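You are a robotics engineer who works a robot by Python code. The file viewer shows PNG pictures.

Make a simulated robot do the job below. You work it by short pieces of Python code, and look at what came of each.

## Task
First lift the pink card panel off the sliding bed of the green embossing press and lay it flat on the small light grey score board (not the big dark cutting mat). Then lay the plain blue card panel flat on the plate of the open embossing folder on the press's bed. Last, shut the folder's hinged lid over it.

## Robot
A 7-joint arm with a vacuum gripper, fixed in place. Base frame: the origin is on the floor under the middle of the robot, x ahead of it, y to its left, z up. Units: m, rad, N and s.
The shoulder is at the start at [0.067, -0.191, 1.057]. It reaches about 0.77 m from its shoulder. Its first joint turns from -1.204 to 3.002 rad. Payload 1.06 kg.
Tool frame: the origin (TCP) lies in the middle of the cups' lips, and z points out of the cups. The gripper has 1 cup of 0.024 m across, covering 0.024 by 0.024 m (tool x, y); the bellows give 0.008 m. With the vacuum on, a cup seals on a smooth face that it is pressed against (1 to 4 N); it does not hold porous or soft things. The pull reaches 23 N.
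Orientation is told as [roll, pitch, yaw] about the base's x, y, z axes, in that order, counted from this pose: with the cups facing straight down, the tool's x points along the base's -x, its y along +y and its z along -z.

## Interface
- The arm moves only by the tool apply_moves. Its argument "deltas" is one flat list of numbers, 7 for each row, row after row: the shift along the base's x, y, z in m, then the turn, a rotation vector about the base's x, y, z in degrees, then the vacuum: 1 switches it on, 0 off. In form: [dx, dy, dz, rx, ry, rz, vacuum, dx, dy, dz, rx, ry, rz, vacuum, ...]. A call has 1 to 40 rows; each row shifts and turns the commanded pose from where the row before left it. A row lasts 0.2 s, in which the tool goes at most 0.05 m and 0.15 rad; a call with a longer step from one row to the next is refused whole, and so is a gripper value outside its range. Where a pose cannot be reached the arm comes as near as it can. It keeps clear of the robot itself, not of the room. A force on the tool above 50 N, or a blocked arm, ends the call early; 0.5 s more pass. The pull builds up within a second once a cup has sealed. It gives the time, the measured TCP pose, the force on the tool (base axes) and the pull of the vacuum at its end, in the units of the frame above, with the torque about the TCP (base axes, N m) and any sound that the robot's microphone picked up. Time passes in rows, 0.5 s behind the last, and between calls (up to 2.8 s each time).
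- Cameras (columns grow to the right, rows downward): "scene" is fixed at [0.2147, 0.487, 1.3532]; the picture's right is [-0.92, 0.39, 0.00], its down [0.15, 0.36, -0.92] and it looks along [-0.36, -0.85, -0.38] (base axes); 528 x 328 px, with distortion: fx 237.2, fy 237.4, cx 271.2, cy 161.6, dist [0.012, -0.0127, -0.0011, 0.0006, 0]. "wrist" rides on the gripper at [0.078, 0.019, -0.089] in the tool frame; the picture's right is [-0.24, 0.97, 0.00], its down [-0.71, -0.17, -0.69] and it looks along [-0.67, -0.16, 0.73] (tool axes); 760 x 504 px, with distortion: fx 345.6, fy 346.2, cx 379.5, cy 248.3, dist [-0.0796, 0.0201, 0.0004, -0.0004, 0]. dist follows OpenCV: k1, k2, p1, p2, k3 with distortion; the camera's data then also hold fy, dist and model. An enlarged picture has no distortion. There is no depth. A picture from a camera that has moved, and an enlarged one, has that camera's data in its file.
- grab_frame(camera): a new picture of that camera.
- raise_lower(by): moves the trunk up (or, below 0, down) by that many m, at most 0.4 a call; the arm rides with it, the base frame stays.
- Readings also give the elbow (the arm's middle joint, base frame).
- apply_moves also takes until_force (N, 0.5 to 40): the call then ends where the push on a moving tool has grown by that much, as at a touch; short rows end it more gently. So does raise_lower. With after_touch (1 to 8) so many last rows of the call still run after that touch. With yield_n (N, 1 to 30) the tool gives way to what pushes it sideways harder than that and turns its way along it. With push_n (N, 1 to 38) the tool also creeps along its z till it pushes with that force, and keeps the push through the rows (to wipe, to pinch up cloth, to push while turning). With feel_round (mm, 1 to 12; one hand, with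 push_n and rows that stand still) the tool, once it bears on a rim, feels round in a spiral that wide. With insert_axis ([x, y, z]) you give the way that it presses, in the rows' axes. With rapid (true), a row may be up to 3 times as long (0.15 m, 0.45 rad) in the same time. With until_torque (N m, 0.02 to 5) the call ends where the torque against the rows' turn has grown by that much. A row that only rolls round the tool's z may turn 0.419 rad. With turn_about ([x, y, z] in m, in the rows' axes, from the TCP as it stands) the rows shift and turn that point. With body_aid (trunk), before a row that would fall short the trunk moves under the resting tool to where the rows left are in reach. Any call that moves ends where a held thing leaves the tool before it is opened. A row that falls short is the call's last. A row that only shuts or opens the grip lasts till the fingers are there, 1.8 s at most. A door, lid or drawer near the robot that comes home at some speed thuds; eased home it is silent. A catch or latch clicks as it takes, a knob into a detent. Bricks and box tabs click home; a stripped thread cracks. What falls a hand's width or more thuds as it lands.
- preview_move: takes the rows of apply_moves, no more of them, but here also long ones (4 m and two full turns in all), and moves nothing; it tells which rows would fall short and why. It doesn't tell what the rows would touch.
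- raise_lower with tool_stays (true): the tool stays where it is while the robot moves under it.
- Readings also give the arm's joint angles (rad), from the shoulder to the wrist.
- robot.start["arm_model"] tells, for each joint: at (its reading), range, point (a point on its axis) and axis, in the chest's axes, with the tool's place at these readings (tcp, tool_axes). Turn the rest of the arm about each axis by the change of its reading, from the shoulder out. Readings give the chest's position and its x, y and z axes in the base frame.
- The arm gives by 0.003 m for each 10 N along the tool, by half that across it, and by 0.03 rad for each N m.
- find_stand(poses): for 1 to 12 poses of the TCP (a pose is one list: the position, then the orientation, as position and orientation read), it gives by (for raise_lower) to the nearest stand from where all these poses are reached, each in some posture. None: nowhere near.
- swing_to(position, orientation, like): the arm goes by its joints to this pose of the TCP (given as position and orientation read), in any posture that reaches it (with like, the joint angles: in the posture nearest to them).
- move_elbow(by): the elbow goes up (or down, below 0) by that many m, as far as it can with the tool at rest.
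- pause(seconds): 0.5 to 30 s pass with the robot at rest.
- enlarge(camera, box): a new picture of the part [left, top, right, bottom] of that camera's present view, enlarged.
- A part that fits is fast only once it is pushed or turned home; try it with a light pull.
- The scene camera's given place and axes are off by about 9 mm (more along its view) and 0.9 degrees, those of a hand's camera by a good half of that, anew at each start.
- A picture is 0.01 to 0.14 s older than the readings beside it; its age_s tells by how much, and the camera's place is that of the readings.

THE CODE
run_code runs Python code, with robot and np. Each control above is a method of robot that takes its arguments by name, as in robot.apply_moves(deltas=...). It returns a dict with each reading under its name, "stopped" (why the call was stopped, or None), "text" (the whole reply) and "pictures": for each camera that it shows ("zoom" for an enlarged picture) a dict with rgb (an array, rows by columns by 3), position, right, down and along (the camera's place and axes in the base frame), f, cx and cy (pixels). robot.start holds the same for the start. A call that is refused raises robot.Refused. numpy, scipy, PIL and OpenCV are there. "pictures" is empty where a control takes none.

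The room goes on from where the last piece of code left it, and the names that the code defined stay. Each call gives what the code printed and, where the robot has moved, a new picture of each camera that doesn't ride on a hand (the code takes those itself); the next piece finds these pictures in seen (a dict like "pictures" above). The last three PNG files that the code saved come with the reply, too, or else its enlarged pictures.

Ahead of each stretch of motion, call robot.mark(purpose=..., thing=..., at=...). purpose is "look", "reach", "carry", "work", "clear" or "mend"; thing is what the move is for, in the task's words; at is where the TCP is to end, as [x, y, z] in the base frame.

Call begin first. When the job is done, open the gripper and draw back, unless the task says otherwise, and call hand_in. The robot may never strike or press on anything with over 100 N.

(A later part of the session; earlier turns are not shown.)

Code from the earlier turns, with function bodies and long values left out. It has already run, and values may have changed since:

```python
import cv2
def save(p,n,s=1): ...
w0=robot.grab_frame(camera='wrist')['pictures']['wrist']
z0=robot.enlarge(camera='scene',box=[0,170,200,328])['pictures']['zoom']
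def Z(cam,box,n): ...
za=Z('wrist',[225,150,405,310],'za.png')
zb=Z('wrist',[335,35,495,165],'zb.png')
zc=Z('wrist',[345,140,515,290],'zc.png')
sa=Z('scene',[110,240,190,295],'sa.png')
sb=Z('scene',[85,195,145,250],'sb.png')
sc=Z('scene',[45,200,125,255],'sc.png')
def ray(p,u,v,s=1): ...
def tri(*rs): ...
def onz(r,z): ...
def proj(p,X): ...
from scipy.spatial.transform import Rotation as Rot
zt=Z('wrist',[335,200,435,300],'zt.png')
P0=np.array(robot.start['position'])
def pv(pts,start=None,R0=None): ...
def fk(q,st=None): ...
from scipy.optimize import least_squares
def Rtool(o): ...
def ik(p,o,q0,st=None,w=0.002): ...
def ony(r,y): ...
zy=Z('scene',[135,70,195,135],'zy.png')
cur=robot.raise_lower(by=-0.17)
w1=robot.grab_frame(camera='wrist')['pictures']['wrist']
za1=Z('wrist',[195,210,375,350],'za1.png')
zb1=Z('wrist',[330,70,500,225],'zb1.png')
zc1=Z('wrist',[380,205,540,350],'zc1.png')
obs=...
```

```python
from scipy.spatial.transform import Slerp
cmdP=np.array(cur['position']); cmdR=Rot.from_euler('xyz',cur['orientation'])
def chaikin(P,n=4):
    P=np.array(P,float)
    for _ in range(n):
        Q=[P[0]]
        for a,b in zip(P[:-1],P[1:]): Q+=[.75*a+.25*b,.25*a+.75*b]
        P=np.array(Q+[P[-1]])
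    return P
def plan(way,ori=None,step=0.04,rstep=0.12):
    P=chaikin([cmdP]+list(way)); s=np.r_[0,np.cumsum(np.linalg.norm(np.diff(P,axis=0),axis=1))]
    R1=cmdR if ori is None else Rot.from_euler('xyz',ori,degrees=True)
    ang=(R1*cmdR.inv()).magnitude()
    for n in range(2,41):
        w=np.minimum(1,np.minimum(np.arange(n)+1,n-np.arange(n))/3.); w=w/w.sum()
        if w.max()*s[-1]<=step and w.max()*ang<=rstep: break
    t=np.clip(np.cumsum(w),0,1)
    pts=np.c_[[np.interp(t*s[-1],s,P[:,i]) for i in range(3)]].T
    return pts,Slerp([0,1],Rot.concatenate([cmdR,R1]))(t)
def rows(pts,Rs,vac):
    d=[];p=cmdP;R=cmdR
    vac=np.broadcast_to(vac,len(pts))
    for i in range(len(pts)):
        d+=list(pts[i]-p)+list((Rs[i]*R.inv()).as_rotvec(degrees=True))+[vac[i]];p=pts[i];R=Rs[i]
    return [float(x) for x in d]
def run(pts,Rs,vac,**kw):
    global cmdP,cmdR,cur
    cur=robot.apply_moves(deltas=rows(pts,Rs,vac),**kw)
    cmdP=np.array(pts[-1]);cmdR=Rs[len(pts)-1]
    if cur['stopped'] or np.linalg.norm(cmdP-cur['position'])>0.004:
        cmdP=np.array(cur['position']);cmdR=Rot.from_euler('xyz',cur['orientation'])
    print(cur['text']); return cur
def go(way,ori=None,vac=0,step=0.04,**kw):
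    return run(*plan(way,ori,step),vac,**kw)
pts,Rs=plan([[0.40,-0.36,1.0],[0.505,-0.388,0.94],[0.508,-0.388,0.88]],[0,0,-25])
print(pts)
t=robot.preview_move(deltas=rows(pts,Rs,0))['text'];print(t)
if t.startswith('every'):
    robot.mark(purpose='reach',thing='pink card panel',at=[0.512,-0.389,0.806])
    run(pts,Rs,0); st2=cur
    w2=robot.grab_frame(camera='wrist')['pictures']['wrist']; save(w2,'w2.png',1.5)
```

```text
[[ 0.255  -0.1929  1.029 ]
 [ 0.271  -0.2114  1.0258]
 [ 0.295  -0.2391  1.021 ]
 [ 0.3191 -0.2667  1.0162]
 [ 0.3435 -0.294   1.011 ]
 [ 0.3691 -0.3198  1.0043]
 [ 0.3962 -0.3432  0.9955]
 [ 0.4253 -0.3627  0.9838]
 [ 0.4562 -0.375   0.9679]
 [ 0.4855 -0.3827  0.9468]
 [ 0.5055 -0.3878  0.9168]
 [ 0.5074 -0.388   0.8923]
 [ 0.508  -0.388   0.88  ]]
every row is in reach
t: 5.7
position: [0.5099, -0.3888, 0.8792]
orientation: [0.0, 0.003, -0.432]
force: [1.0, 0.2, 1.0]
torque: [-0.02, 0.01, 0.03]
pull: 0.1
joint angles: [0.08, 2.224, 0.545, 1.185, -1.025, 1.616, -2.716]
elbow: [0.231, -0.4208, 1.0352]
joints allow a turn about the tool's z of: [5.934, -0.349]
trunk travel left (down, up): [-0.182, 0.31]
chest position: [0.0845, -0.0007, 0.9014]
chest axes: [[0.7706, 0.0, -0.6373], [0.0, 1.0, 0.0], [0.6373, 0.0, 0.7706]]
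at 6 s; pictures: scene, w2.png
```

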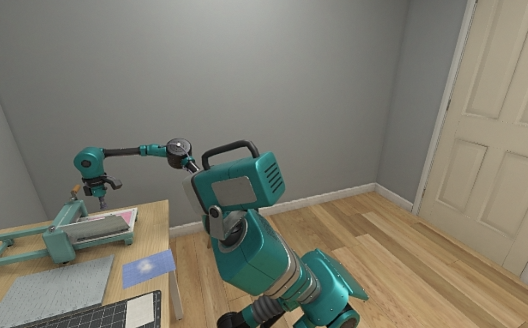

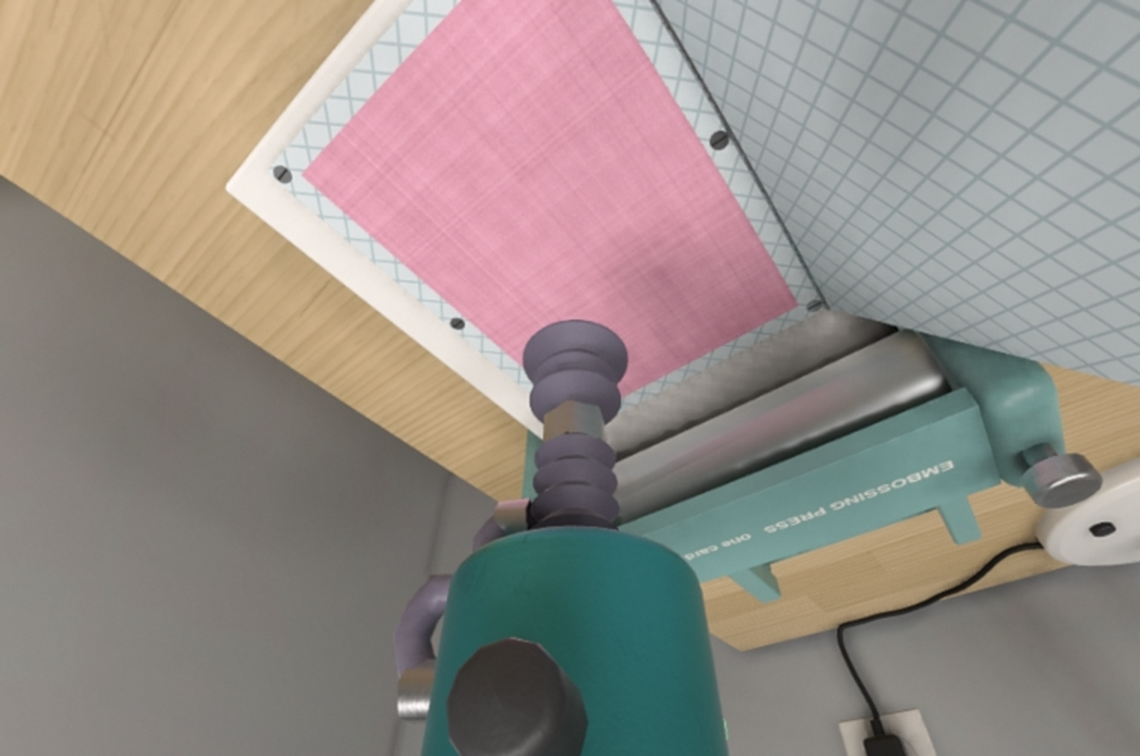

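```python
for k,uv in dict(sNR=(282.5,174.5),sMR=(457.5,323.5),sML=(719,140),sFL=(814,305.5),pNR=(303,175),pFL=(798,304)).items(): obs[k].append((w2,*uv,1.5))
obs['lidBF']=[(w2,829,309,1.5),(sc,420,467,2)]
obs['lidBN']=[(za,399,91,1),(sb,715,390,2),(za1,448,141,1)]
obs['bedNR']=[(za,149,128,1),(sb,792,149,2),(za1,90,186,1),(w2,227,187,1.5)]
obs['boardNR']=[(zc,173,139,1),(sa,102,168,2)]
obs['boardNL']=[(zc,537,63,1),(zc1,525,56,1)]
obs['boardFL']=[(zc,555,414,1),(zc1,524,427,1)]
known=[(zt,372,198,1,P0),(zy,562,569,2,P0)]
def isScene(p): return p['position'][1]>0.4
def corr(p,x):
    e=x[6:12] if isScene(p) else x[:6]
    R=np.array([p['right'],p['down'],p['along']]).T
    R2=R@Rot.from_rotvec(e[3:]).as_matrix()
    q=dict(p);q['position']=np.array(p['position'])+R@e[:3];q['right'],q['down'],q['along']=R2.T
    return q
extra=[]
def ba():
    global cal,X
    ks=list(obs)
    x0=np.r_[np.zeros(12),np.concatenate([tri(*[ray(*o) for o in obs[k]])[0] for k in ks])]
    def res(o,Xp,x,sg):
        c,d=ray(corr(o[0],x),*o[1:4]);v=Xp-c;return np.cross(v/np.linalg.norm(v),d)/sg
    def f(x):
        r=[x[:3]/.003,x[3:6]/.006,x[6:9]/.007,x[9:12]/.011]
        for i,k in enumerate(ks):
            for o in obs[k]: r.append(res(o,x[12+3*i:15+3*i],x,.001 if isScene(o[0]) else .002))
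        for o in known: r.append(res(o,o[4],x,.002))
        for k,z in extra: r.append([(x[14+3*ks.index(k)]-z)/.001])
        return np.concatenate(r)
    r=least_squares(f,x0,loss='soft_l1'); cal=r.x[:12]
    X={k:r.x[12+3*i:15+3*i] for i,k in enumerate(ks)}
    print(cal,r.cost)
    for k in ks: print(k,X[k],tri(*[ray(corr(o[0],cal),*o[1:]) for o in obs[k]])[1])
ba()
def cray(p,*a): return ray(corr(p,cal),*a)
sd=Z('scene',[70,170,145,245],'sd.png'); save(sd,'sd.png',2)
```

```text
[ 0.0002  0.0016 -0.0002 -0.0012 -0.0075 -0.0066 -0.0017  0.0024 -0.0279
 -0.0004 -0.0099 -0.0046] 9.473298160815812
bNR [ 0.311  -0.2389  0.7476] [0.0003, 0.0002, 0.0002]
bNL [ 0.2957 -0.1349  0.7472] [0.0001, 0.0, 0.0001]
bFL [ 0.4424 -0.1134  0.7478] [0.0003, 0.0003, 0.0001]
bFR [ 0.4577 -0.2167  0.7484] [0.0002, 0.0002]
sNR [ 0.439  -0.4524  0.8091] [0.0009, 0.0003, 0.0004, 0.0005]
sMR [ 0.5174 -0.4524  0.8087] [0.0005, 0.0001, 0.0004, 0.0002]
sFR [ 0.596  -0.4525  0.8085] [0.0003, 0.0002, 0.0005]
sNL [ 0.4412 -0.3393  0.8061] [0.0, 0.0]
sML [ 0.517  -0.3373  0.8092] [0.0006, 0.0005, 0.0003]
sFL [ 0.5945 -0.3372  0.81  ] [0.0005, 0.0007, 0.0005]
pNR [ 0.4434 -0.4474  0.8088] [0.0004, 0.0003, 0.0004, 0.0004]
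pNL [ 0.4463 -0.3448  0.8049] [0.0, 0.0]
pFL [ 0.5908 -0.3419  0.8091] [0.0004, 0.0004, 0.0003]
pFR [ 0.594  -0.4489  0.8063] [0.0, 0.0]
lidTN [ 0.4349 -0.2624  0.909 ] [0.0008, 0.0004, 0.0009]
lidBF [ 0.6018 -0.3329  0.8077] [0.0004, 0.0004]
lidBN [ 0.4362 -0.3339  0.8067] [0.001, 0.0006, 0.0006]
bedNR [ 0.4285 -0.474   0.8054] [0.0004, 0.0, 0.0005, 0.0002]
boardNR [ 0.4875 -0.2673  0.7609] [0.0003, 0.0003]
boardNL [ 0.488  -0.076   0.7597] [0.0004, 0.0004]
boardFL [ 0.7539 -0.0751  0.757 ] [0.0002, 0.0002]
sd.png {'f': 1036.6, 'cx': 979.6, 'cy': -37.1} (328, 528, 3)
at 6 s; pictures: sd.png
```

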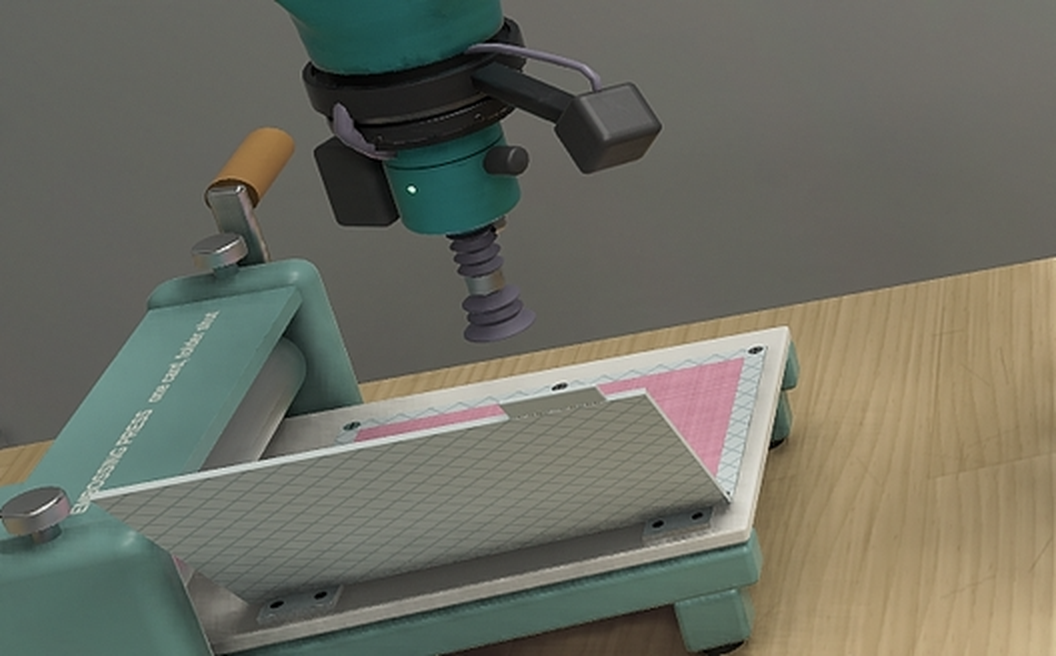

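```python
known.append((sd,500,326,2,np.array(st2['position'])))
def down(dist,step,vac,f):
    n=int(round(dist/step))
    pts=cmdP+np.outer(np.arange(1,n+1),[0,0,-step])
    return run(pts,Rot.concatenate([cmdR]*n),vac,until_force=f)
def hold(n,vac): return run(np.array([cmdP]*n),Rot.concatenate([cmdR]*n),vac)
robot.mark(purpose='reach',thing='pink card panel',at=[0.515,-0.3945,0.807])
go([[0.515,-0.3945,0.845],[0.515,-0.3945,0.818]],step=0.025)
r=down(0.018,0.002,1,2.5)
```

```text
t: 7.0
position: [0.5159, -0.3951, 0.8161]
orientation: [0.0, 0.003, -0.432]
force: [-0.2, 0.5, -0.7]
torque: [-0.01, -0.02, 0.01]
pull: 0.0
joint angles: [-0.014, 2.176, 0.518, 1.246, -1.052, 1.47, -2.704]
elbow: [0.2392, -0.4335, 1.0128]
joints allow a turn about the tool's z of: [5.934, -0.349]
trunk travel left (down, up): [-0.182, 0.31]
chest position: [0.0846, -0.0007, 0.9014]
chest axes: [[0.7706, 0.0, -0.6373], [0.0, 1.0, 0.0], [0.6373, 0.0, 0.7706]]
t: 8.6
position: [0.5151, -0.3949, 0.8095]
orientation: [0.0, 0.003, -0.432]
force: [1.1, 0.2, -0.4]
torque: [-0.04, -0.01, 0.0]
pull: 13.7
joint angles: [-0.023, 2.173, 0.515, 1.255, -1.056, 1.454, -2.7]
elbow: [0.2388, -0.4325, 1.0111]
joints allow a turn about the tool's z of: [5.934, -0.349]
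trunk travel left (down, up): [-0.181, 0.311]
chest position: [0.0846, -0.0007, 0.9014]
chest axes: [[0.7706, 0.0, -0.6374], [0.0, 1.0, 0.0], [0.6374, 0.0, 0.7706]]
stopped in row 5: the force on the tool changed by as much as was asked; the commanded pose now lies on the row's line, as far along as the tool got
at 9 s; pictures: scene
```

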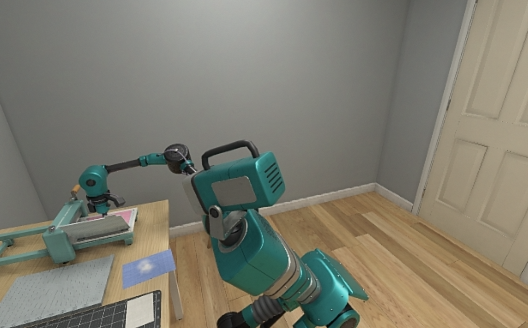

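```python
w3=robot.grab_frame(camera='wrist')['pictures']['wrist']; save(w3,'w3.png',1.5); st3=cur
pts,Rs=plan([[0.515,-0.395,0.90],[0.515,-0.39,0.965],[0.55,-0.175,0.97],[0.585,-0.168,0.89],[0.60,-0.17,0.83],[0.60,-0.17,0.785]],[0,0,-25])
print(pts); print(robot.preview_move(deltas=rows(pts,Rs,1)+[0,0,-.035,0,0,0,1])['text'])
s=robot.grab_frame(camera='scene')['pictures']['scene']
im=cv2.resize(s['rgb'],None,fx=2,fy=2)
for u,v in proj(corr(s,cal),np.r_[pts,pts+[0.08,0,0.22]]): cv2.circle(im,(int(2*u),int(2*v)),2,(255,0,0),-1)
save(im,'s.png')
```

```text
[[ 0.5151 -0.3949  0.8221]
 [ 0.5151 -0.3949  0.8473]
 [ 0.515  -0.3947  0.8851]
 [ 0.515  -0.3932  0.9228]
 [ 0.5175 -0.3754  0.9529]
 [ 0.5232 -0.3396  0.963 ]
 [ 0.5293 -0.3025  0.9668]
 [ 0.5354 -0.2652  0.9676]
 [ 0.5428 -0.2283  0.9653]
 [ 0.5527 -0.1931  0.9563]
 [ 0.5671 -0.1716  0.9309]
 [ 0.5813 -0.1693  0.896 ]
 [ 0.5925 -0.169   0.8599]
 [ 0.5992 -0.1699  0.8228]
 [ 0.6    -0.17    0.7976]
 [ 0.6    -0.17    0.785 ]]
would fall short: row 10, 11 (row 10: joint 2, 6 at its end (1 is at the shoulder); short by 0.008 m and 0.0 rad; another posture of the arm reaches the last pose; with body_aid the robot looks for a place from which the rows are in reach)
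at 9 s; pictures: scene, w3.png, s.png
```

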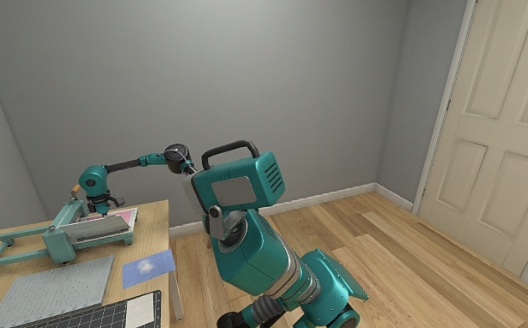

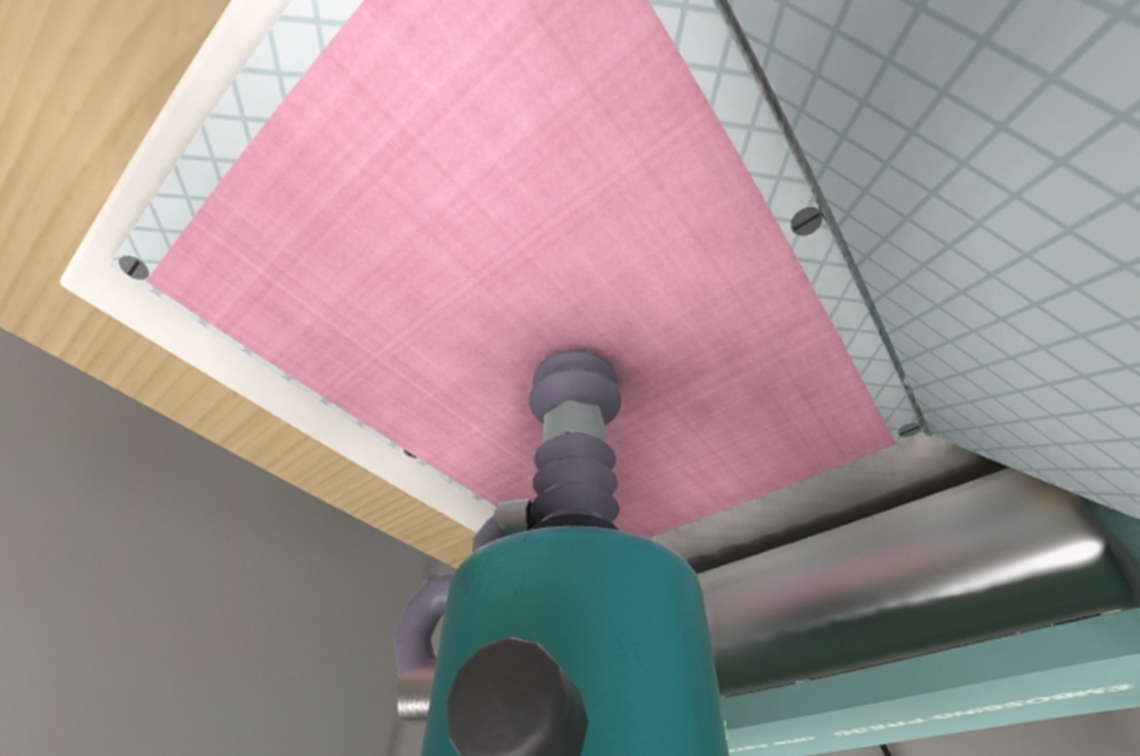

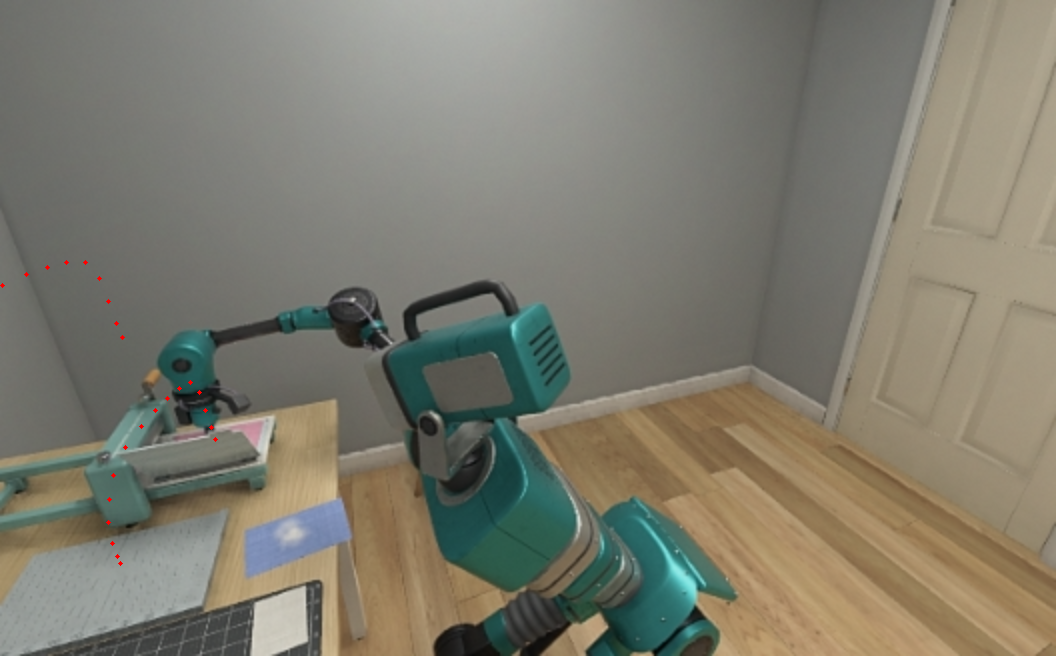

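```python
pts,Rs=plan([[0.515,-0.395,0.89],[0.51,-0.39,0.96],[0.505,-0.175,0.962],[0.545,-0.168,0.875],[0.595,-0.172,0.825],[0.595,-0.172,0.785]],[0,0,-25])
t=robot.preview_move(deltas=rows(pts,Rs,1)+[0,0,-.035,0,0,0,1])['text'];print(pts,t)
if t.startswith('every'):
    robot.mark(purpose='carry',thing='pink card panel',at=[0.595,-0.172,0.752])
    run(pts,Rs,1); st4=cur
    w4=robot.grab_frame(camera='wrist')['pictures']['wrist']; save(w4,'w4.png',1.5)
    se=Z('scene',[0,235,130,328],'se.png'); save(se,'se.png',2)
```

```text
[[ 0.5151 -0.3949  0.822 ]
 [ 0.5151 -0.3949  0.8471]
 [ 0.5145 -0.3945  0.8847]
 [ 0.5127 -0.3927  0.9222]
 [ 0.5103 -0.3703  0.9491]
 [ 0.5089 -0.3338  0.9579]
 [ 0.5078 -0.2964  0.9607]
 [ 0.5072 -0.2588  0.9606]
 [ 0.5084 -0.2215  0.9566]
 [ 0.5137 -0.1869  0.9437]
 [ 0.5271 -0.1712  0.9141]
 [ 0.5452 -0.1694  0.8812]
 [ 0.5683 -0.1699  0.8517]
 [ 0.5909 -0.1717  0.822 ]
 [ 0.595  -0.172   0.7975]
 [ 0.595  -0.172   0.785 ]] would fall short: row 14 (row 14: joint 2 at its end (1 is at the shoulder); short by 0.015 m and 0.0 rad; another posture of the arm reaches the last pose; with body_aid the robot looks for a place from which the rows are in reach)
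at 9 s; pictures: scene
```

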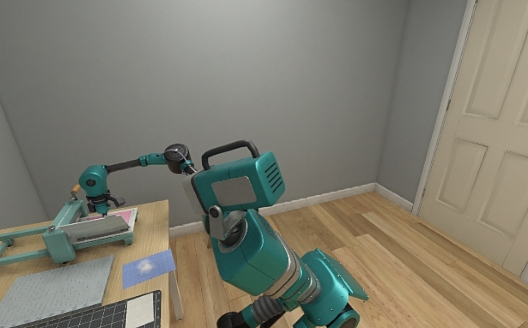

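```python
for n,uv in dict(innerNL=(514,88),innerNR=(179,156)).items(): print(n,onz(cray(zc,*uv),0.76))
print(onz(cray(z0,52,217),0.755),onz(cray(z0,237,175),0.755))
cands=[[[0.515,-0.395,0.89],[0.51,-0.39,0.96],[0.515,-0.18,0.962],[0.55,-0.174,0.87],[0.59,-0.176,0.78]],
[[0.515,-0.395,0.89],[0.51,-0.39,0.96],[0.525,-0.18,0.962],[0.56,-0.174,0.87],[0.59,-0.176,0.78]],
[[0.515,-0.395,0.89],[0.51,-0.39,0.96],[0.52,-0.18,0.962],[0.555,-0.176,0.87],[0.586,-0.18,0.78]]]
for c in cands:
    for stp in (.04,.033):
        pts,Rs=plan(c,[0,0,-25],step=stp)
        print(len(pts),robot.preview_move(deltas=rows(pts,Rs,1)+[0,0,-.035,0,0,0,1])['text'])
```

```text
innerNL [ 0.4995 -0.0878  0.76  ]
innerNR [ 0.4996 -0.2671  0.76  ]
[ 0.7479 -0.2747  0.755 ] [ 0.5061 -0.2676  0.755 ]
15 every row is in reach
18 every row is in reach
15 every row is in reach
18 every row is in reach
15 every row is in reach
18 every row is in reach
at 9 s; pictures: scene
```

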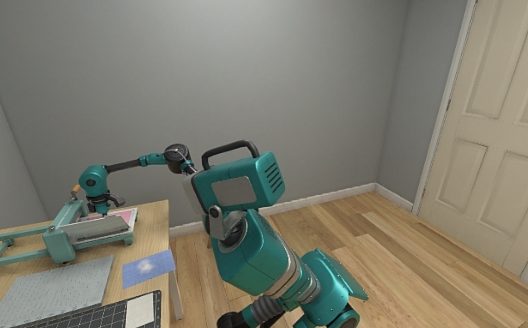

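```python
pts,Rs=plan([[0.515,-0.395,0.89],[0.51,-0.39,0.96],[0.515,-0.175,0.965],[0.55,-0.172,0.87],[0.592,-0.176,0.785]],[0,0,-25],step=.035)
t=robot.preview_move(deltas=rows(pts,Rs,1)+[0,0,-.035,0,0,0,1])['text'];print(t)
if t.startswith('every'):
    robot.mark(purpose='carry',thing='pink card panel',at=[0.595,-0.176,0.752])
    run(pts,Rs,1); st4=cur
    w4=robot.grab_frame(camera='wrist')['pictures']['wrist']; save(w4,'w4.png',1.5)
    se=Z('scene',[0,235,130,328],'se.png'); save(se,'se.png',2)
```

```text
every row is in reach
t: 12.3
position: [0.5925, -0.1749, 0.7843]
orientation: [-0.001, -0.005, -0.441]
force: [1.2, -0.2, -0.5]
torque: [0.02, -0.02, 0.01]
pull: 14.6
joint angles: [-0.607, 2.567, 1.321, 1.086, -1.328, 1.59, -2.215]
elbow: [0.3596, -0.333, 0.9559]
joints allow a turn about the tool's z of: [5.236, -0.698]
trunk travel left (down, up): [-0.181, 0.311]
chest position: [0.0847, -0.0007, 0.901]
chest axes: [[0.7703, 0.0, -0.6377], [0.0, 1.0, 0.0], [0.6377, 0.0, 0.7703]]
se.png {'f': 795.6, 'cx': 941.4, 'cy': -246.1} (328, 528, 3)
at 12 s; pictures: scene, w4.png, se.png
```

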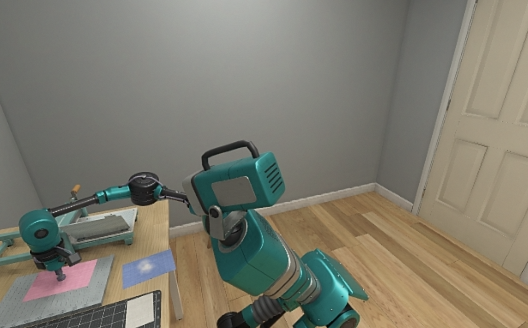

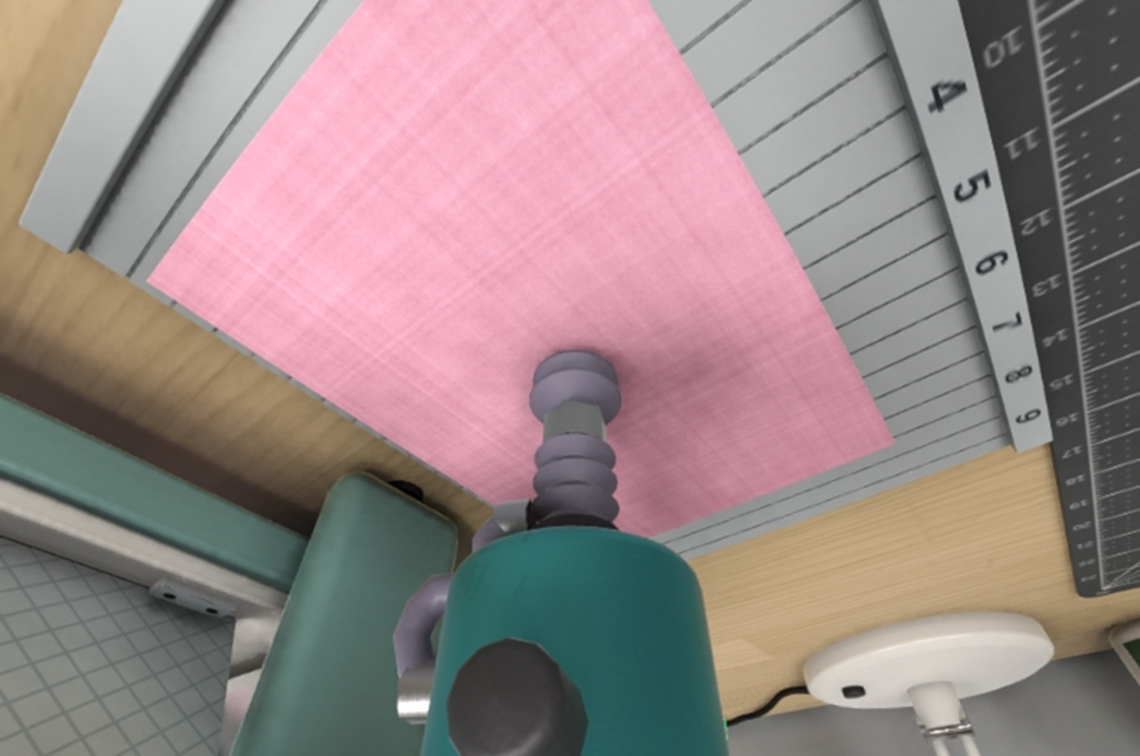

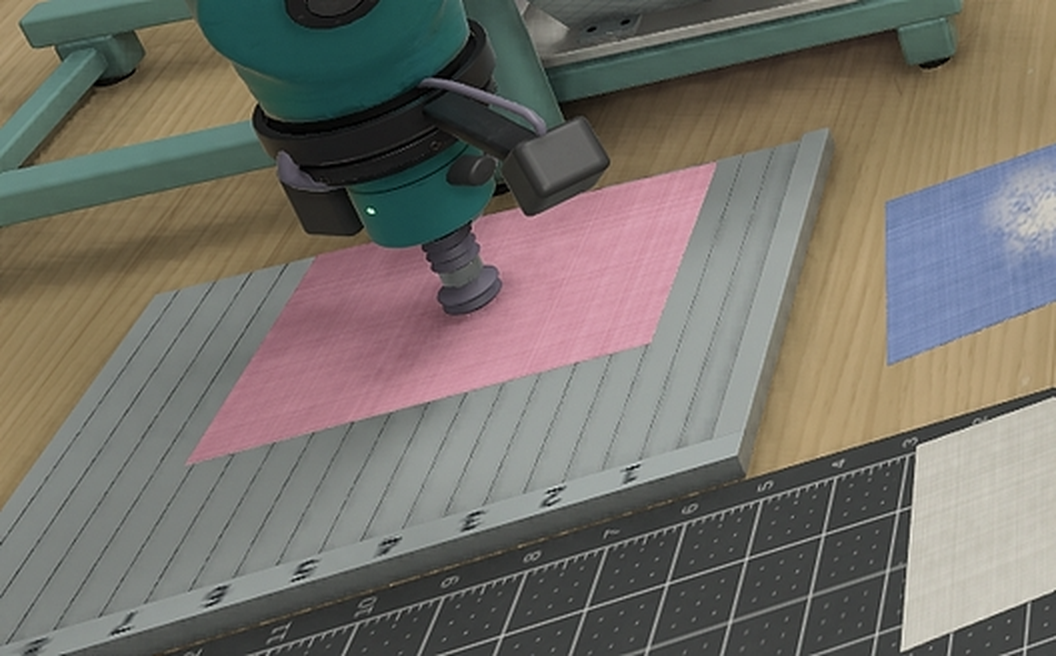

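```python
print('card corners',tri(cray(w4,147,282,1.5),cray(se,716,162,2)),tri(cray(w4,894,438,1.5),cray(se,187,464,2)))
print('board surf',tri(cray(w4,80,250,1.5),cray(se,801,141,2)), tri(cray(w4,20,224,1.5),cray(se,829,128,2)))
robot.mark(purpose='carry',thing='pink card panel',at=[0.595,-0.177,0.748])
zs=np.r_[np.arange(0.780,0.759,-0.005),np.arange(0.758,0.739,-0.002)]
f=np.clip((0.785-zs)/0.02,0,1)
pts=np.c_[0.592+0.003*f,-0.176-0.001*f,zs]
r=run(pts,Rot.concatenate([cmdR]*len(zs)),1,until_force=3)
w5=robot.grab_frame(camera='wrist')['pictures']['wrist']; save(w5,'w5.png',1.5)
```

```text
card corners (array([ 0.5198, -0.2255,  0.7907]), [0.001, 0.001]) (array([ 0.6709, -0.1251,  0.7866]), [0.0008, 0.0008])
board surf (array([ 0.4996, -0.266 ,  0.7599]), [0.0014, 0.0014]) (array([ 0.4872, -0.2677,  0.762 ]), [0.0011, 0.0011])
t: 14.4
position: [0.5947, -0.1766, 0.7597]
orientation: [0.0, -0.004, -0.441]
force: [0.2, 1.1, 0.6]
torque: [0.0, 0.03, 0.03]
pull: 14.6
joint angles: [-0.682, 2.56, 1.377, 1.082, -1.389, 1.571, -2.215]
elbow: [0.3612, -0.3339, 0.9352]
joints allow a turn about the tool's z of: [5.236, -0.698]
trunk travel left (down, up): [-0.181, 0.312]
chest position: [0.0841, 0.0, 0.9023]
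chest axes: [[0.7702, 0.0, -0.6379], [0.0, 1.0, 0.0], [0.6379, 0.0, 0.7702]]
stopped in row 8: the force on the tool changed by as much as was asked; the commanded pose now lies on the row's line, as far along as the tool got
at 14 s; pictures: scene, w5.png
```

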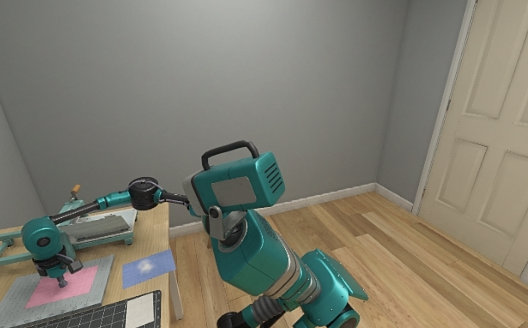

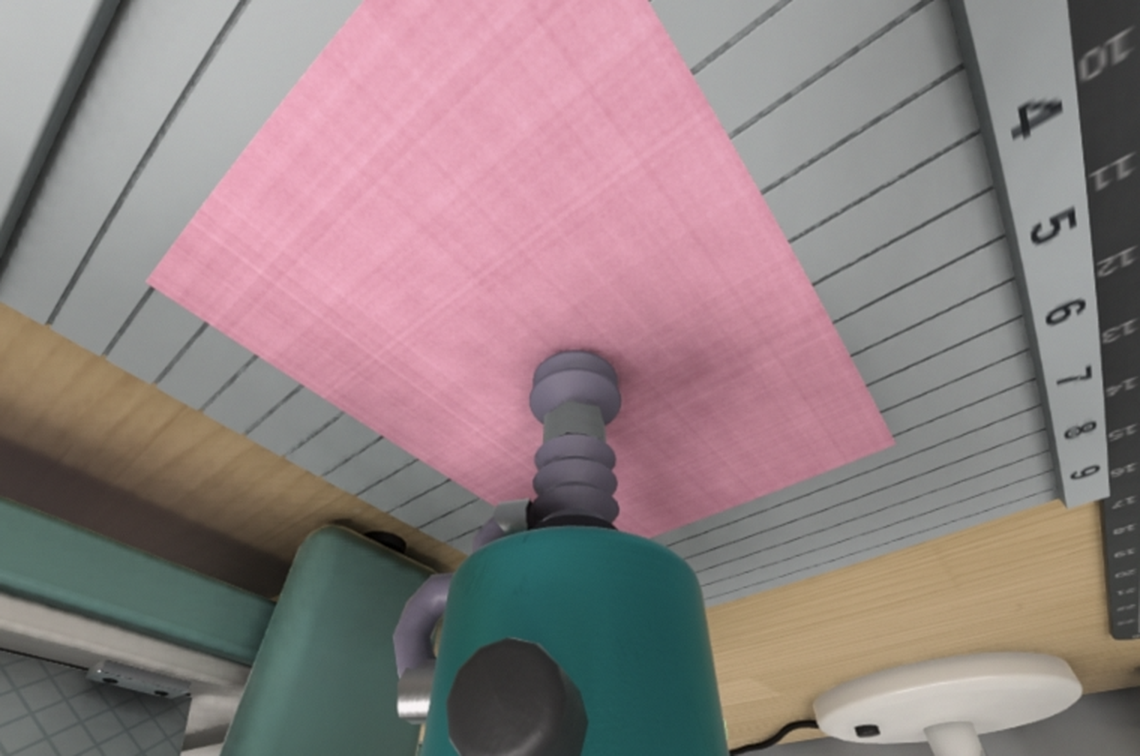

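```python
sf=Z('scene',[15,250,120,320],'sf.png'); save(sf,'sf.png',2)
print('line end',tri(cray(w4,128,275,1.5),cray(w5,49,323,1.5)))
print('fence far',tri(cray(w4,1017,452,1.5),cray(w5,1066,507,1.5)))
for z in (.752,.755,.758,.761,.764):
    print(z,[onz(cray(w5,*uv,1.5),z)[:2] for uv in ((49,323),(104,355),(156,383),(203,409),(245,432),(286,455))])
```

```text
sf.png {'f': 1062.0, 'cx': 1187.2, 'cy': -395.9} (328, 528, 3)
line end (array([ 0.5106, -0.2687,  0.7578]), [0.0001, 0.0001])
fence far (array([ 0.7533, -0.0884,  0.7589]), [0.0002, 0.0002])
0.752 [array([ 0.5089, -0.2777]), array([ 0.5225, -0.2782]), array([ 0.5362, -0.2777]), array([ 0.5498, -0.2775]), array([ 0.5629, -0.2773]), array([ 0.5768, -0.2774])]
0.755 [array([ 0.5097, -0.2731]), array([ 0.5228, -0.2735]), array([ 0.5361, -0.273 ]), array([ 0.5493, -0.2728]), array([ 0.562 , -0.2726]), array([ 0.5755, -0.2727])]
0.758 [array([ 0.5105, -0.2684]), array([ 0.5232, -0.2688]), array([ 0.536 , -0.2683]), array([ 0.5488, -0.2681]), array([ 0.5611, -0.2679]), array([ 0.5741, -0.2681])]
0.761 [array([ 0.5112, -0.2637]), array([ 0.5235, -0.2641]), array([ 0.536 , -0.2636]), array([ 0.5483, -0.2635]), array([ 0.5601, -0.2633]), array([ 0.5728, -0.2634])]
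0.764 [array([ 0.512 , -0.2591]), array([ 0.5239, -0.2594]), array([ 0.5359, -0.259 ]), array([ 0.5478, -0.2588]), array([ 0.5592, -0.2586]), array([ 0.5714, -0.2587])]
at 14 s; pictures: sf.png
```

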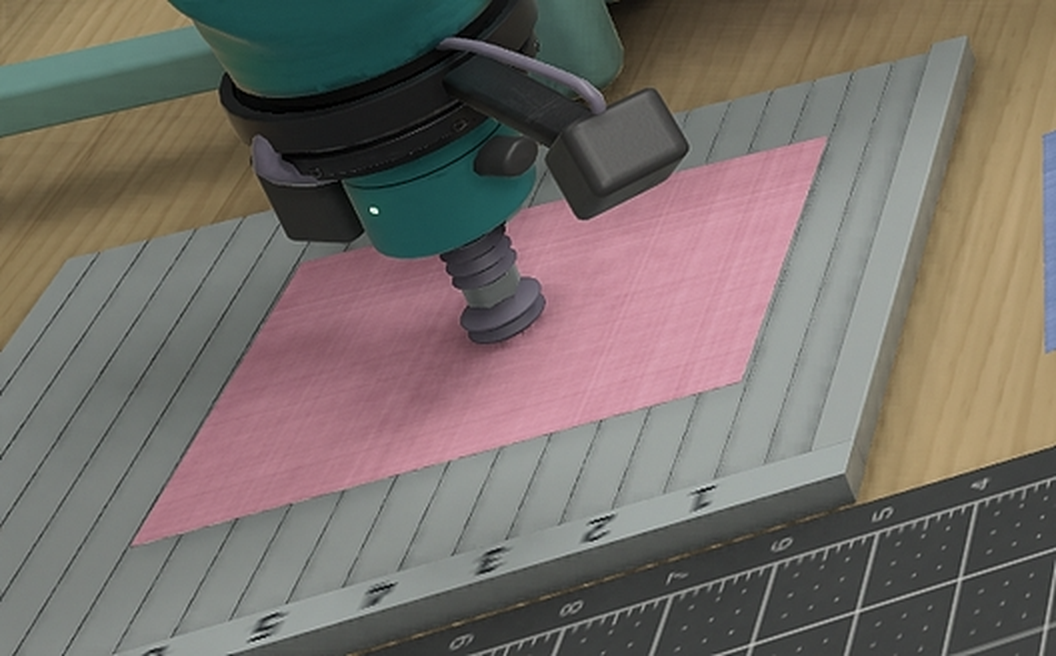

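```python
robot.mark(purpose='carry',thing='pink card panel',at=[0.595,-0.177,0.754])
r=down(0.006,0.0015,1,6)
w6=robot.grab_frame(camera='wrist')['pictures']['wrist']; save(w6,'w6.png',1.5)
```

```text
t: 15.7
position: [0.5953, -0.1773, 0.7589]
orientation: [0.0, -0.004, -0.441]
force: [-0.4, -0.4, 0.9]
torque: [0.01, 0.03, 0.02]
pull: 14.5
joint angles: [-0.681, 2.559, 1.372, 1.086, -1.388, 1.569, -2.213]
elbow: [0.3612, -0.3339, 0.9352]
joints allow a turn about the tool's z of: [5.236, -0.698]
trunk travel left (down, up): [-0.181, 0.312]
chest position: [0.0841, 0.0, 0.9023]
chest axes: [[0.7701, 0.0, -0.6379], [0.0, 1.0, 0.0], [0.6379, 0.0, 0.7701]]
stopped in row 4: the force on the tool changed by as much as was asked; the commanded pose now lies on the row's line, as far along as the tool got
at 16 s; pictures: scene, w6.png
```

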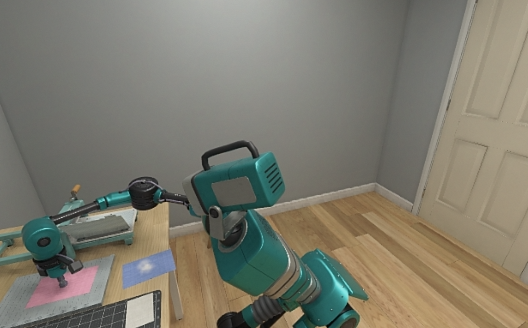

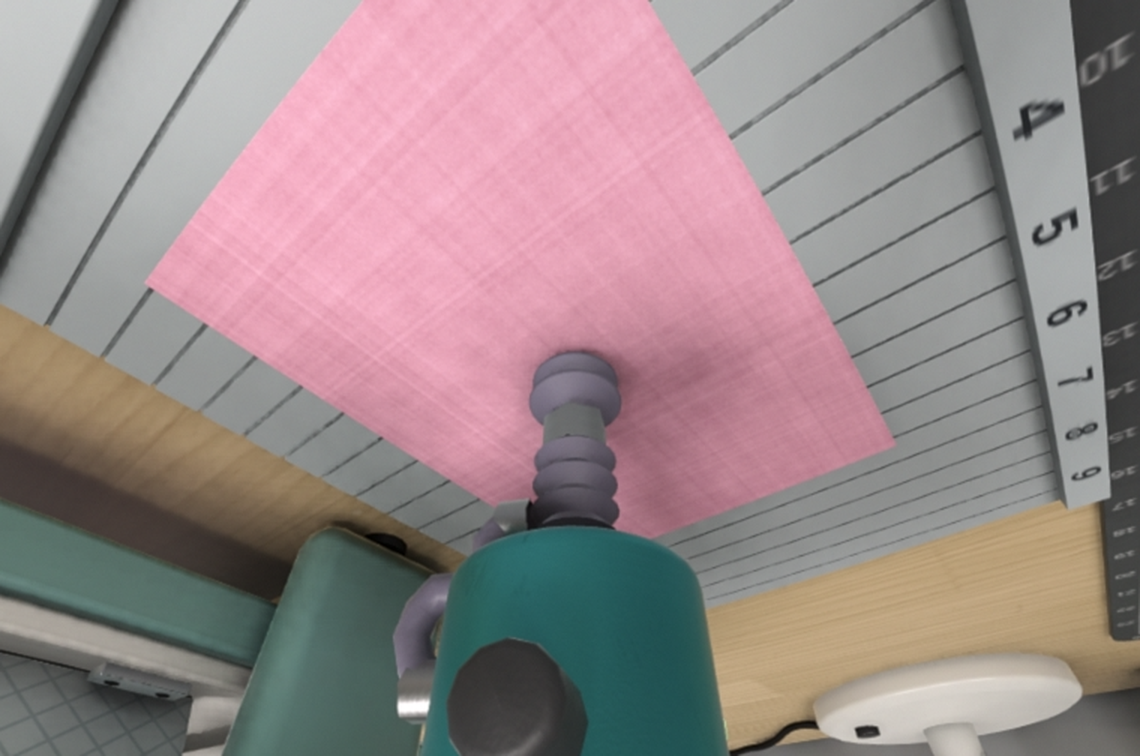

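```python
robot.mark(purpose='clear',thing='pink card panel',at=[0.595,-0.177,0.759])
r=hold(2,0)
w7=robot.grab_frame(camera='wrist')['pictures']['wrist']; save(w7,'w7.png',1.5)
# top view of the blue card
def ortho(p,z,x0,x1,y0,y1,res=0.00025):
    xs=np.arange(x1,x0,-res);ys=np.arange(y1,y0,-res)
    G=np.stack(np.meshgrid(xs,ys,indexing='ij'),-1);P=np.c_[G.reshape(-1,2),np.full(G.shape[0]*G.shape[1],z)]
    uv=proj(corr(p,cal),P).reshape(len(xs),len(ys),2).astype(np.float32)
    im=cv2.remap(p['rgb'],uv[...,0],uv[...,1],cv2.INTER_LINEAR)
    return im,(lambda x,y:(int(round((y1-y)/res)),int(round((x1-x)/res))))
im,px=ortho(zb1,0.7478,0.28,0.48,-0.26,-0.09)
im2,_=ortho(sa,0.7478,0.28,0.48,-0.26,-0.09)
B=np.array([X[k] for k in('bNR','bNL','bFL','bFR')]);bc=B.mean(0)
e=(B[3]-B[0]+B[2]-B[1]);byaw=np.arctan2(e[1],e[0]);print(bc,np.degrees(byaw))
for i in (im,im2):
    cv2.circle(i,px(*bc[:2]),3,(255,0,0),-1)
    for g in ((0.350,-0.172),(0.375,-0.142)): cv2.circle(i,px(*g),48,(255,0,0),1)
save(np.hstack([im,im2]),'o.png')
```

```text
t: 16.7
position: [0.5953, -0.1773, 0.759]
orientation: [0.0, -0.004, -0.441]
force: [-0.6, -0.3, 0.5]
mean force: [0.19, -0.22, -0.13]
torque: [-0.03, 0.0, 0.03]
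pull: 0.2
joint angles: [-0.681, 2.559, 1.372, 1.086, -1.388, 1.569, -2.213]
elbow: [0.3612, -0.3339, 0.9352]
joints allow a turn about the tool's z of: [5.236, -0.698]
trunk travel left (down, up): [-0.181, 0.312]
chest position: [0.0841, 0.0, 0.9023]
chest axes: [[0.7702, 0.0, -0.6378], [0.0, 1.0, 0.0], [0.6378, 0.0, 0.7702]]
[ 0.3767 -0.176   0.7477] 8.463330764764692
at 17 s; pictures: scene, w7.png, o.png
```

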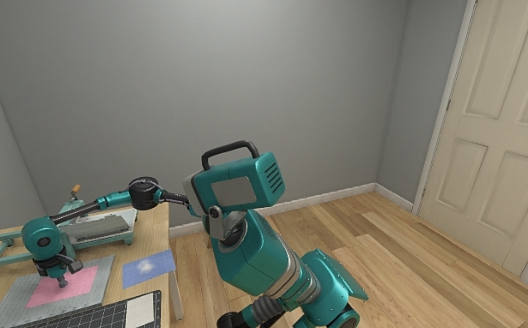

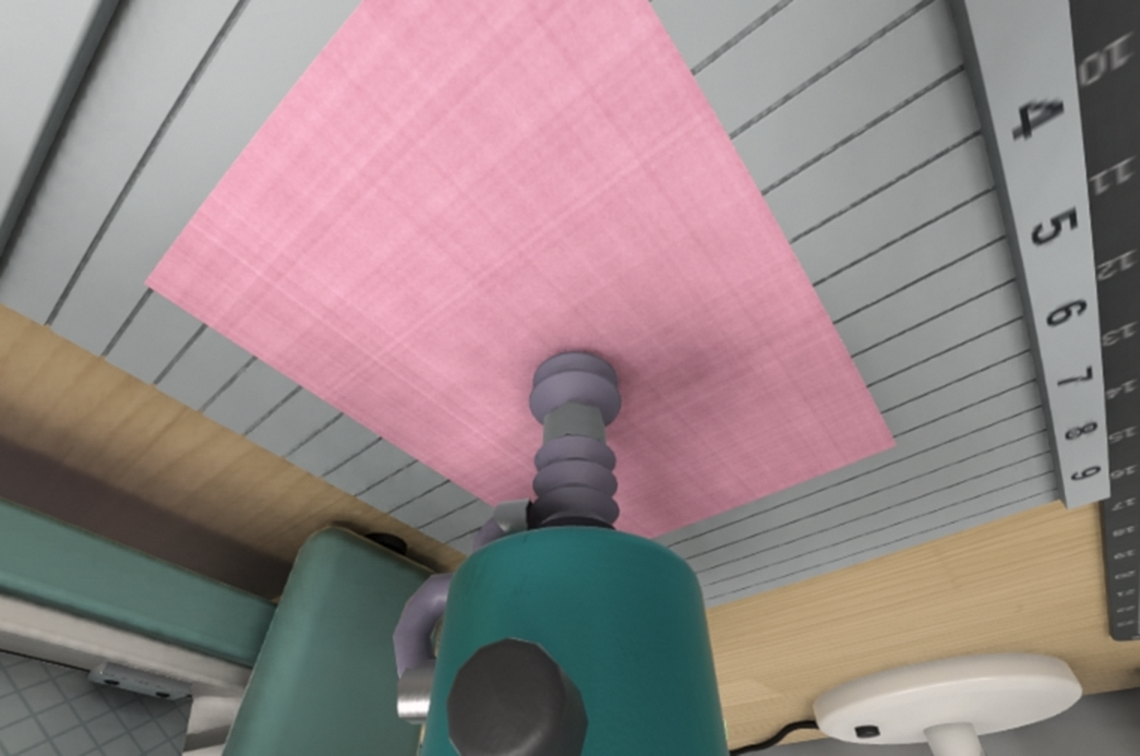

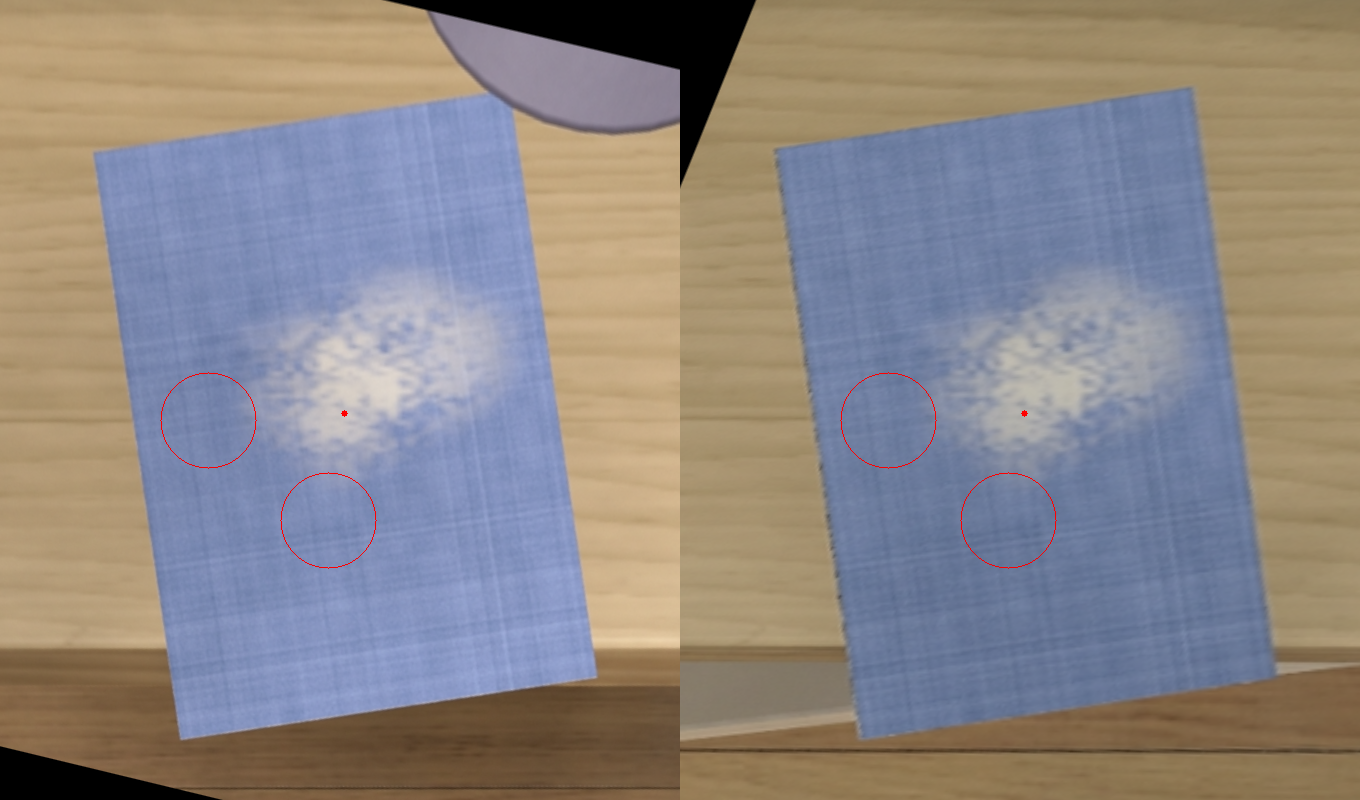

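```python
r=robot.grab_frame(camera='wrist');print(r['text']);w8=r['pictures']['wrist']; save(w8,'w8.png',1.5)
zu=Z('wrist',[335,200,435,300],'zu.png')
sg=Z('scene',[30,258,100,305],'sg.png'); save(sg,'sg.png',2)
for k,uv in dict(sNR=(133.5,268),sML=(806,221),sFL=(909,430)).items(): print(k,X[k],onz(cray(w3,*uv,1.5),0.809),tri(cray(w3,*uv,1.5),*[cray(*o) for o in obs[k]]))
```

```text
taken
zu.png {'f': 1739.6, 'cx': 351.9, 'cy': 243.5} (505, 760, 3)
sg.png {'f': 1594.0, 'cx': 1660.0, 'cy': -648.3} (328, 528, 3)
sNR [ 0.439  -0.4524  0.8091] [ 0.4377 -0.4547  0.809 ] (array([ 0.4388, -0.452 ,  0.8098]), [0.0013, 0.0008, 0.001, 0.0007, 0.0002])
sML [ 0.517  -0.3373  0.8092] [ 0.5159 -0.3393  0.809 ] (array([ 0.5177, -0.3382,  0.8077]), [0.0012, 0.0007, 0.0001, 0.001])
sFL [ 0.5945 -0.3372  0.81  ] [ 0.594  -0.3392  0.809 ] (array([ 0.5967, -0.3383,  0.8075]), [0.0008, 0.0003, 0.0004, 0.0012])
at 17 s; pictures: w8.png, zu.png, sg.png
```

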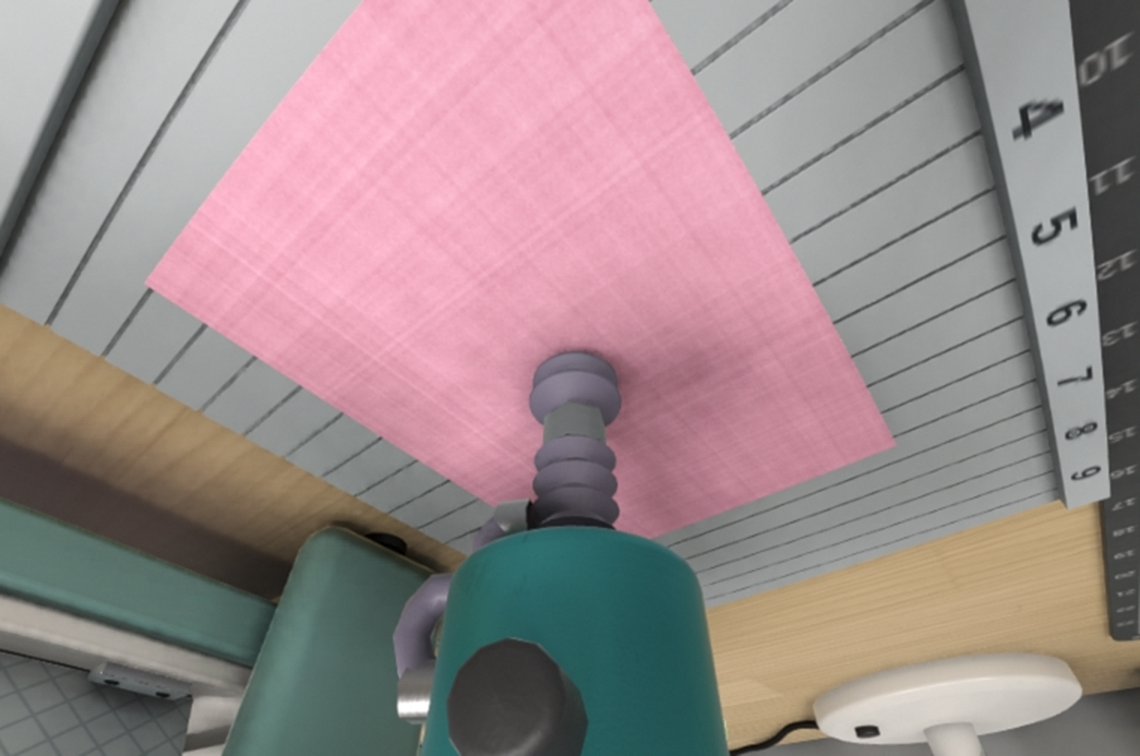

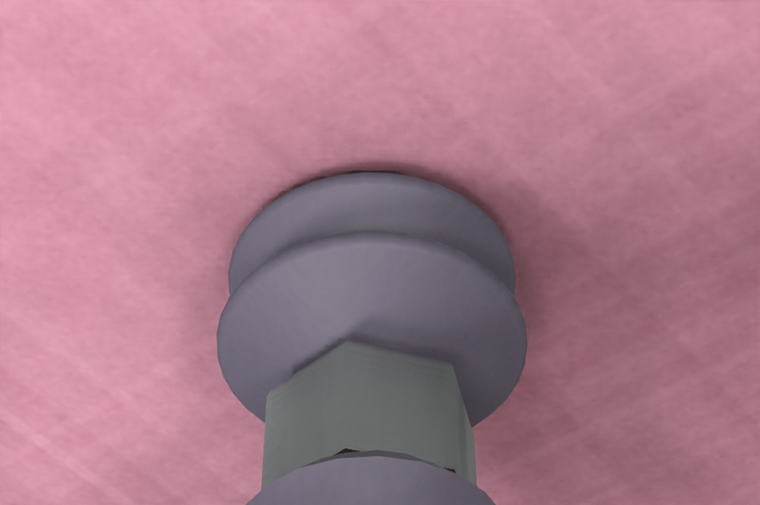

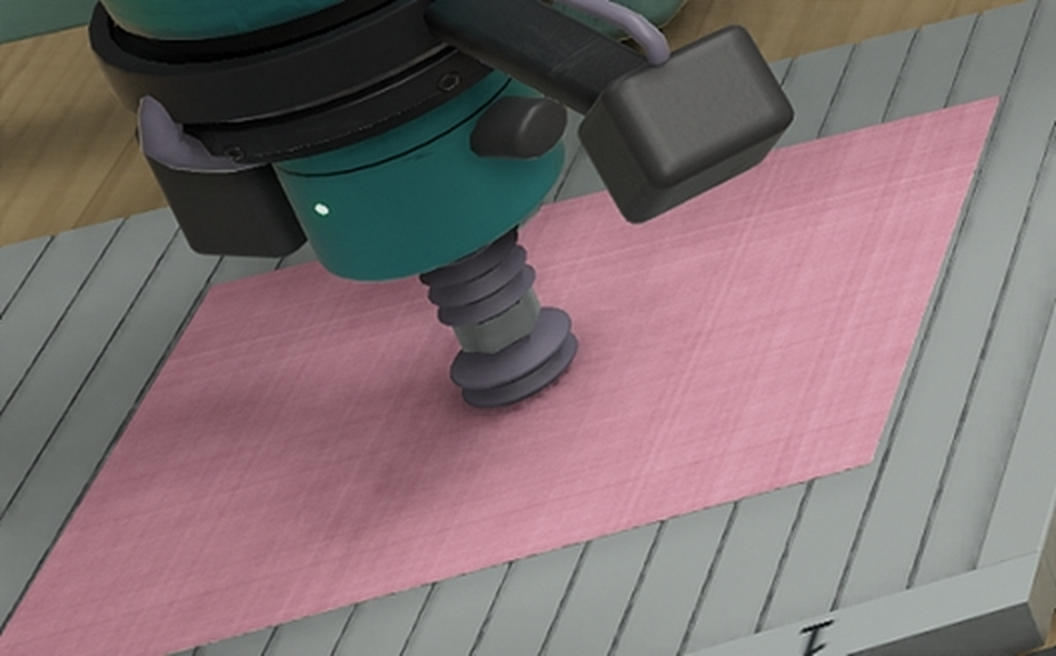

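```python
robot.mark(purpose='clear',thing='pink card panel',at=[0.593,-0.177,0.772])
r=go([[0.593,-0.177,0.772]],step=0.006)
w9=robot.grab_frame(camera='wrist')['pictures']['wrist']; save(w9,'w9.png',1.5)
sg=Z('scene',[20,250,110,315],'sg.png'); save(sg,'sg.png',2)
```

```text
t: 18.0
position: [0.5919, -0.178, 0.7706]
orientation: [0.0, -0.004, -0.441]
force: [-0.1, -0.6, -0.3]
torque: [0.0, 0.0, 0.01]
pull: 0.1
joint angles: [-0.653, 2.553, 1.37, 1.094, -1.374, 1.59, -2.21]
elbow: [0.3605, -0.3371, 0.9428]
joints allow a turn about the tool's z of: [5.236, -0.698]
trunk travel left (down, up): [-0.181, 0.312]
chest position: [0.0841, 0.0, 0.9023]
chest axes: [[0.7702, 0.0, -0.6378], [0.0, 1.0, 0.0], [0.6378, 0.0, 0.7702]]
sg.png {'f': 1149.2, 'cx': 1273.3, 'cy': -428.5} (328, 528, 3)
at 18 s; pictures: scene, w9.png, sg.png
```

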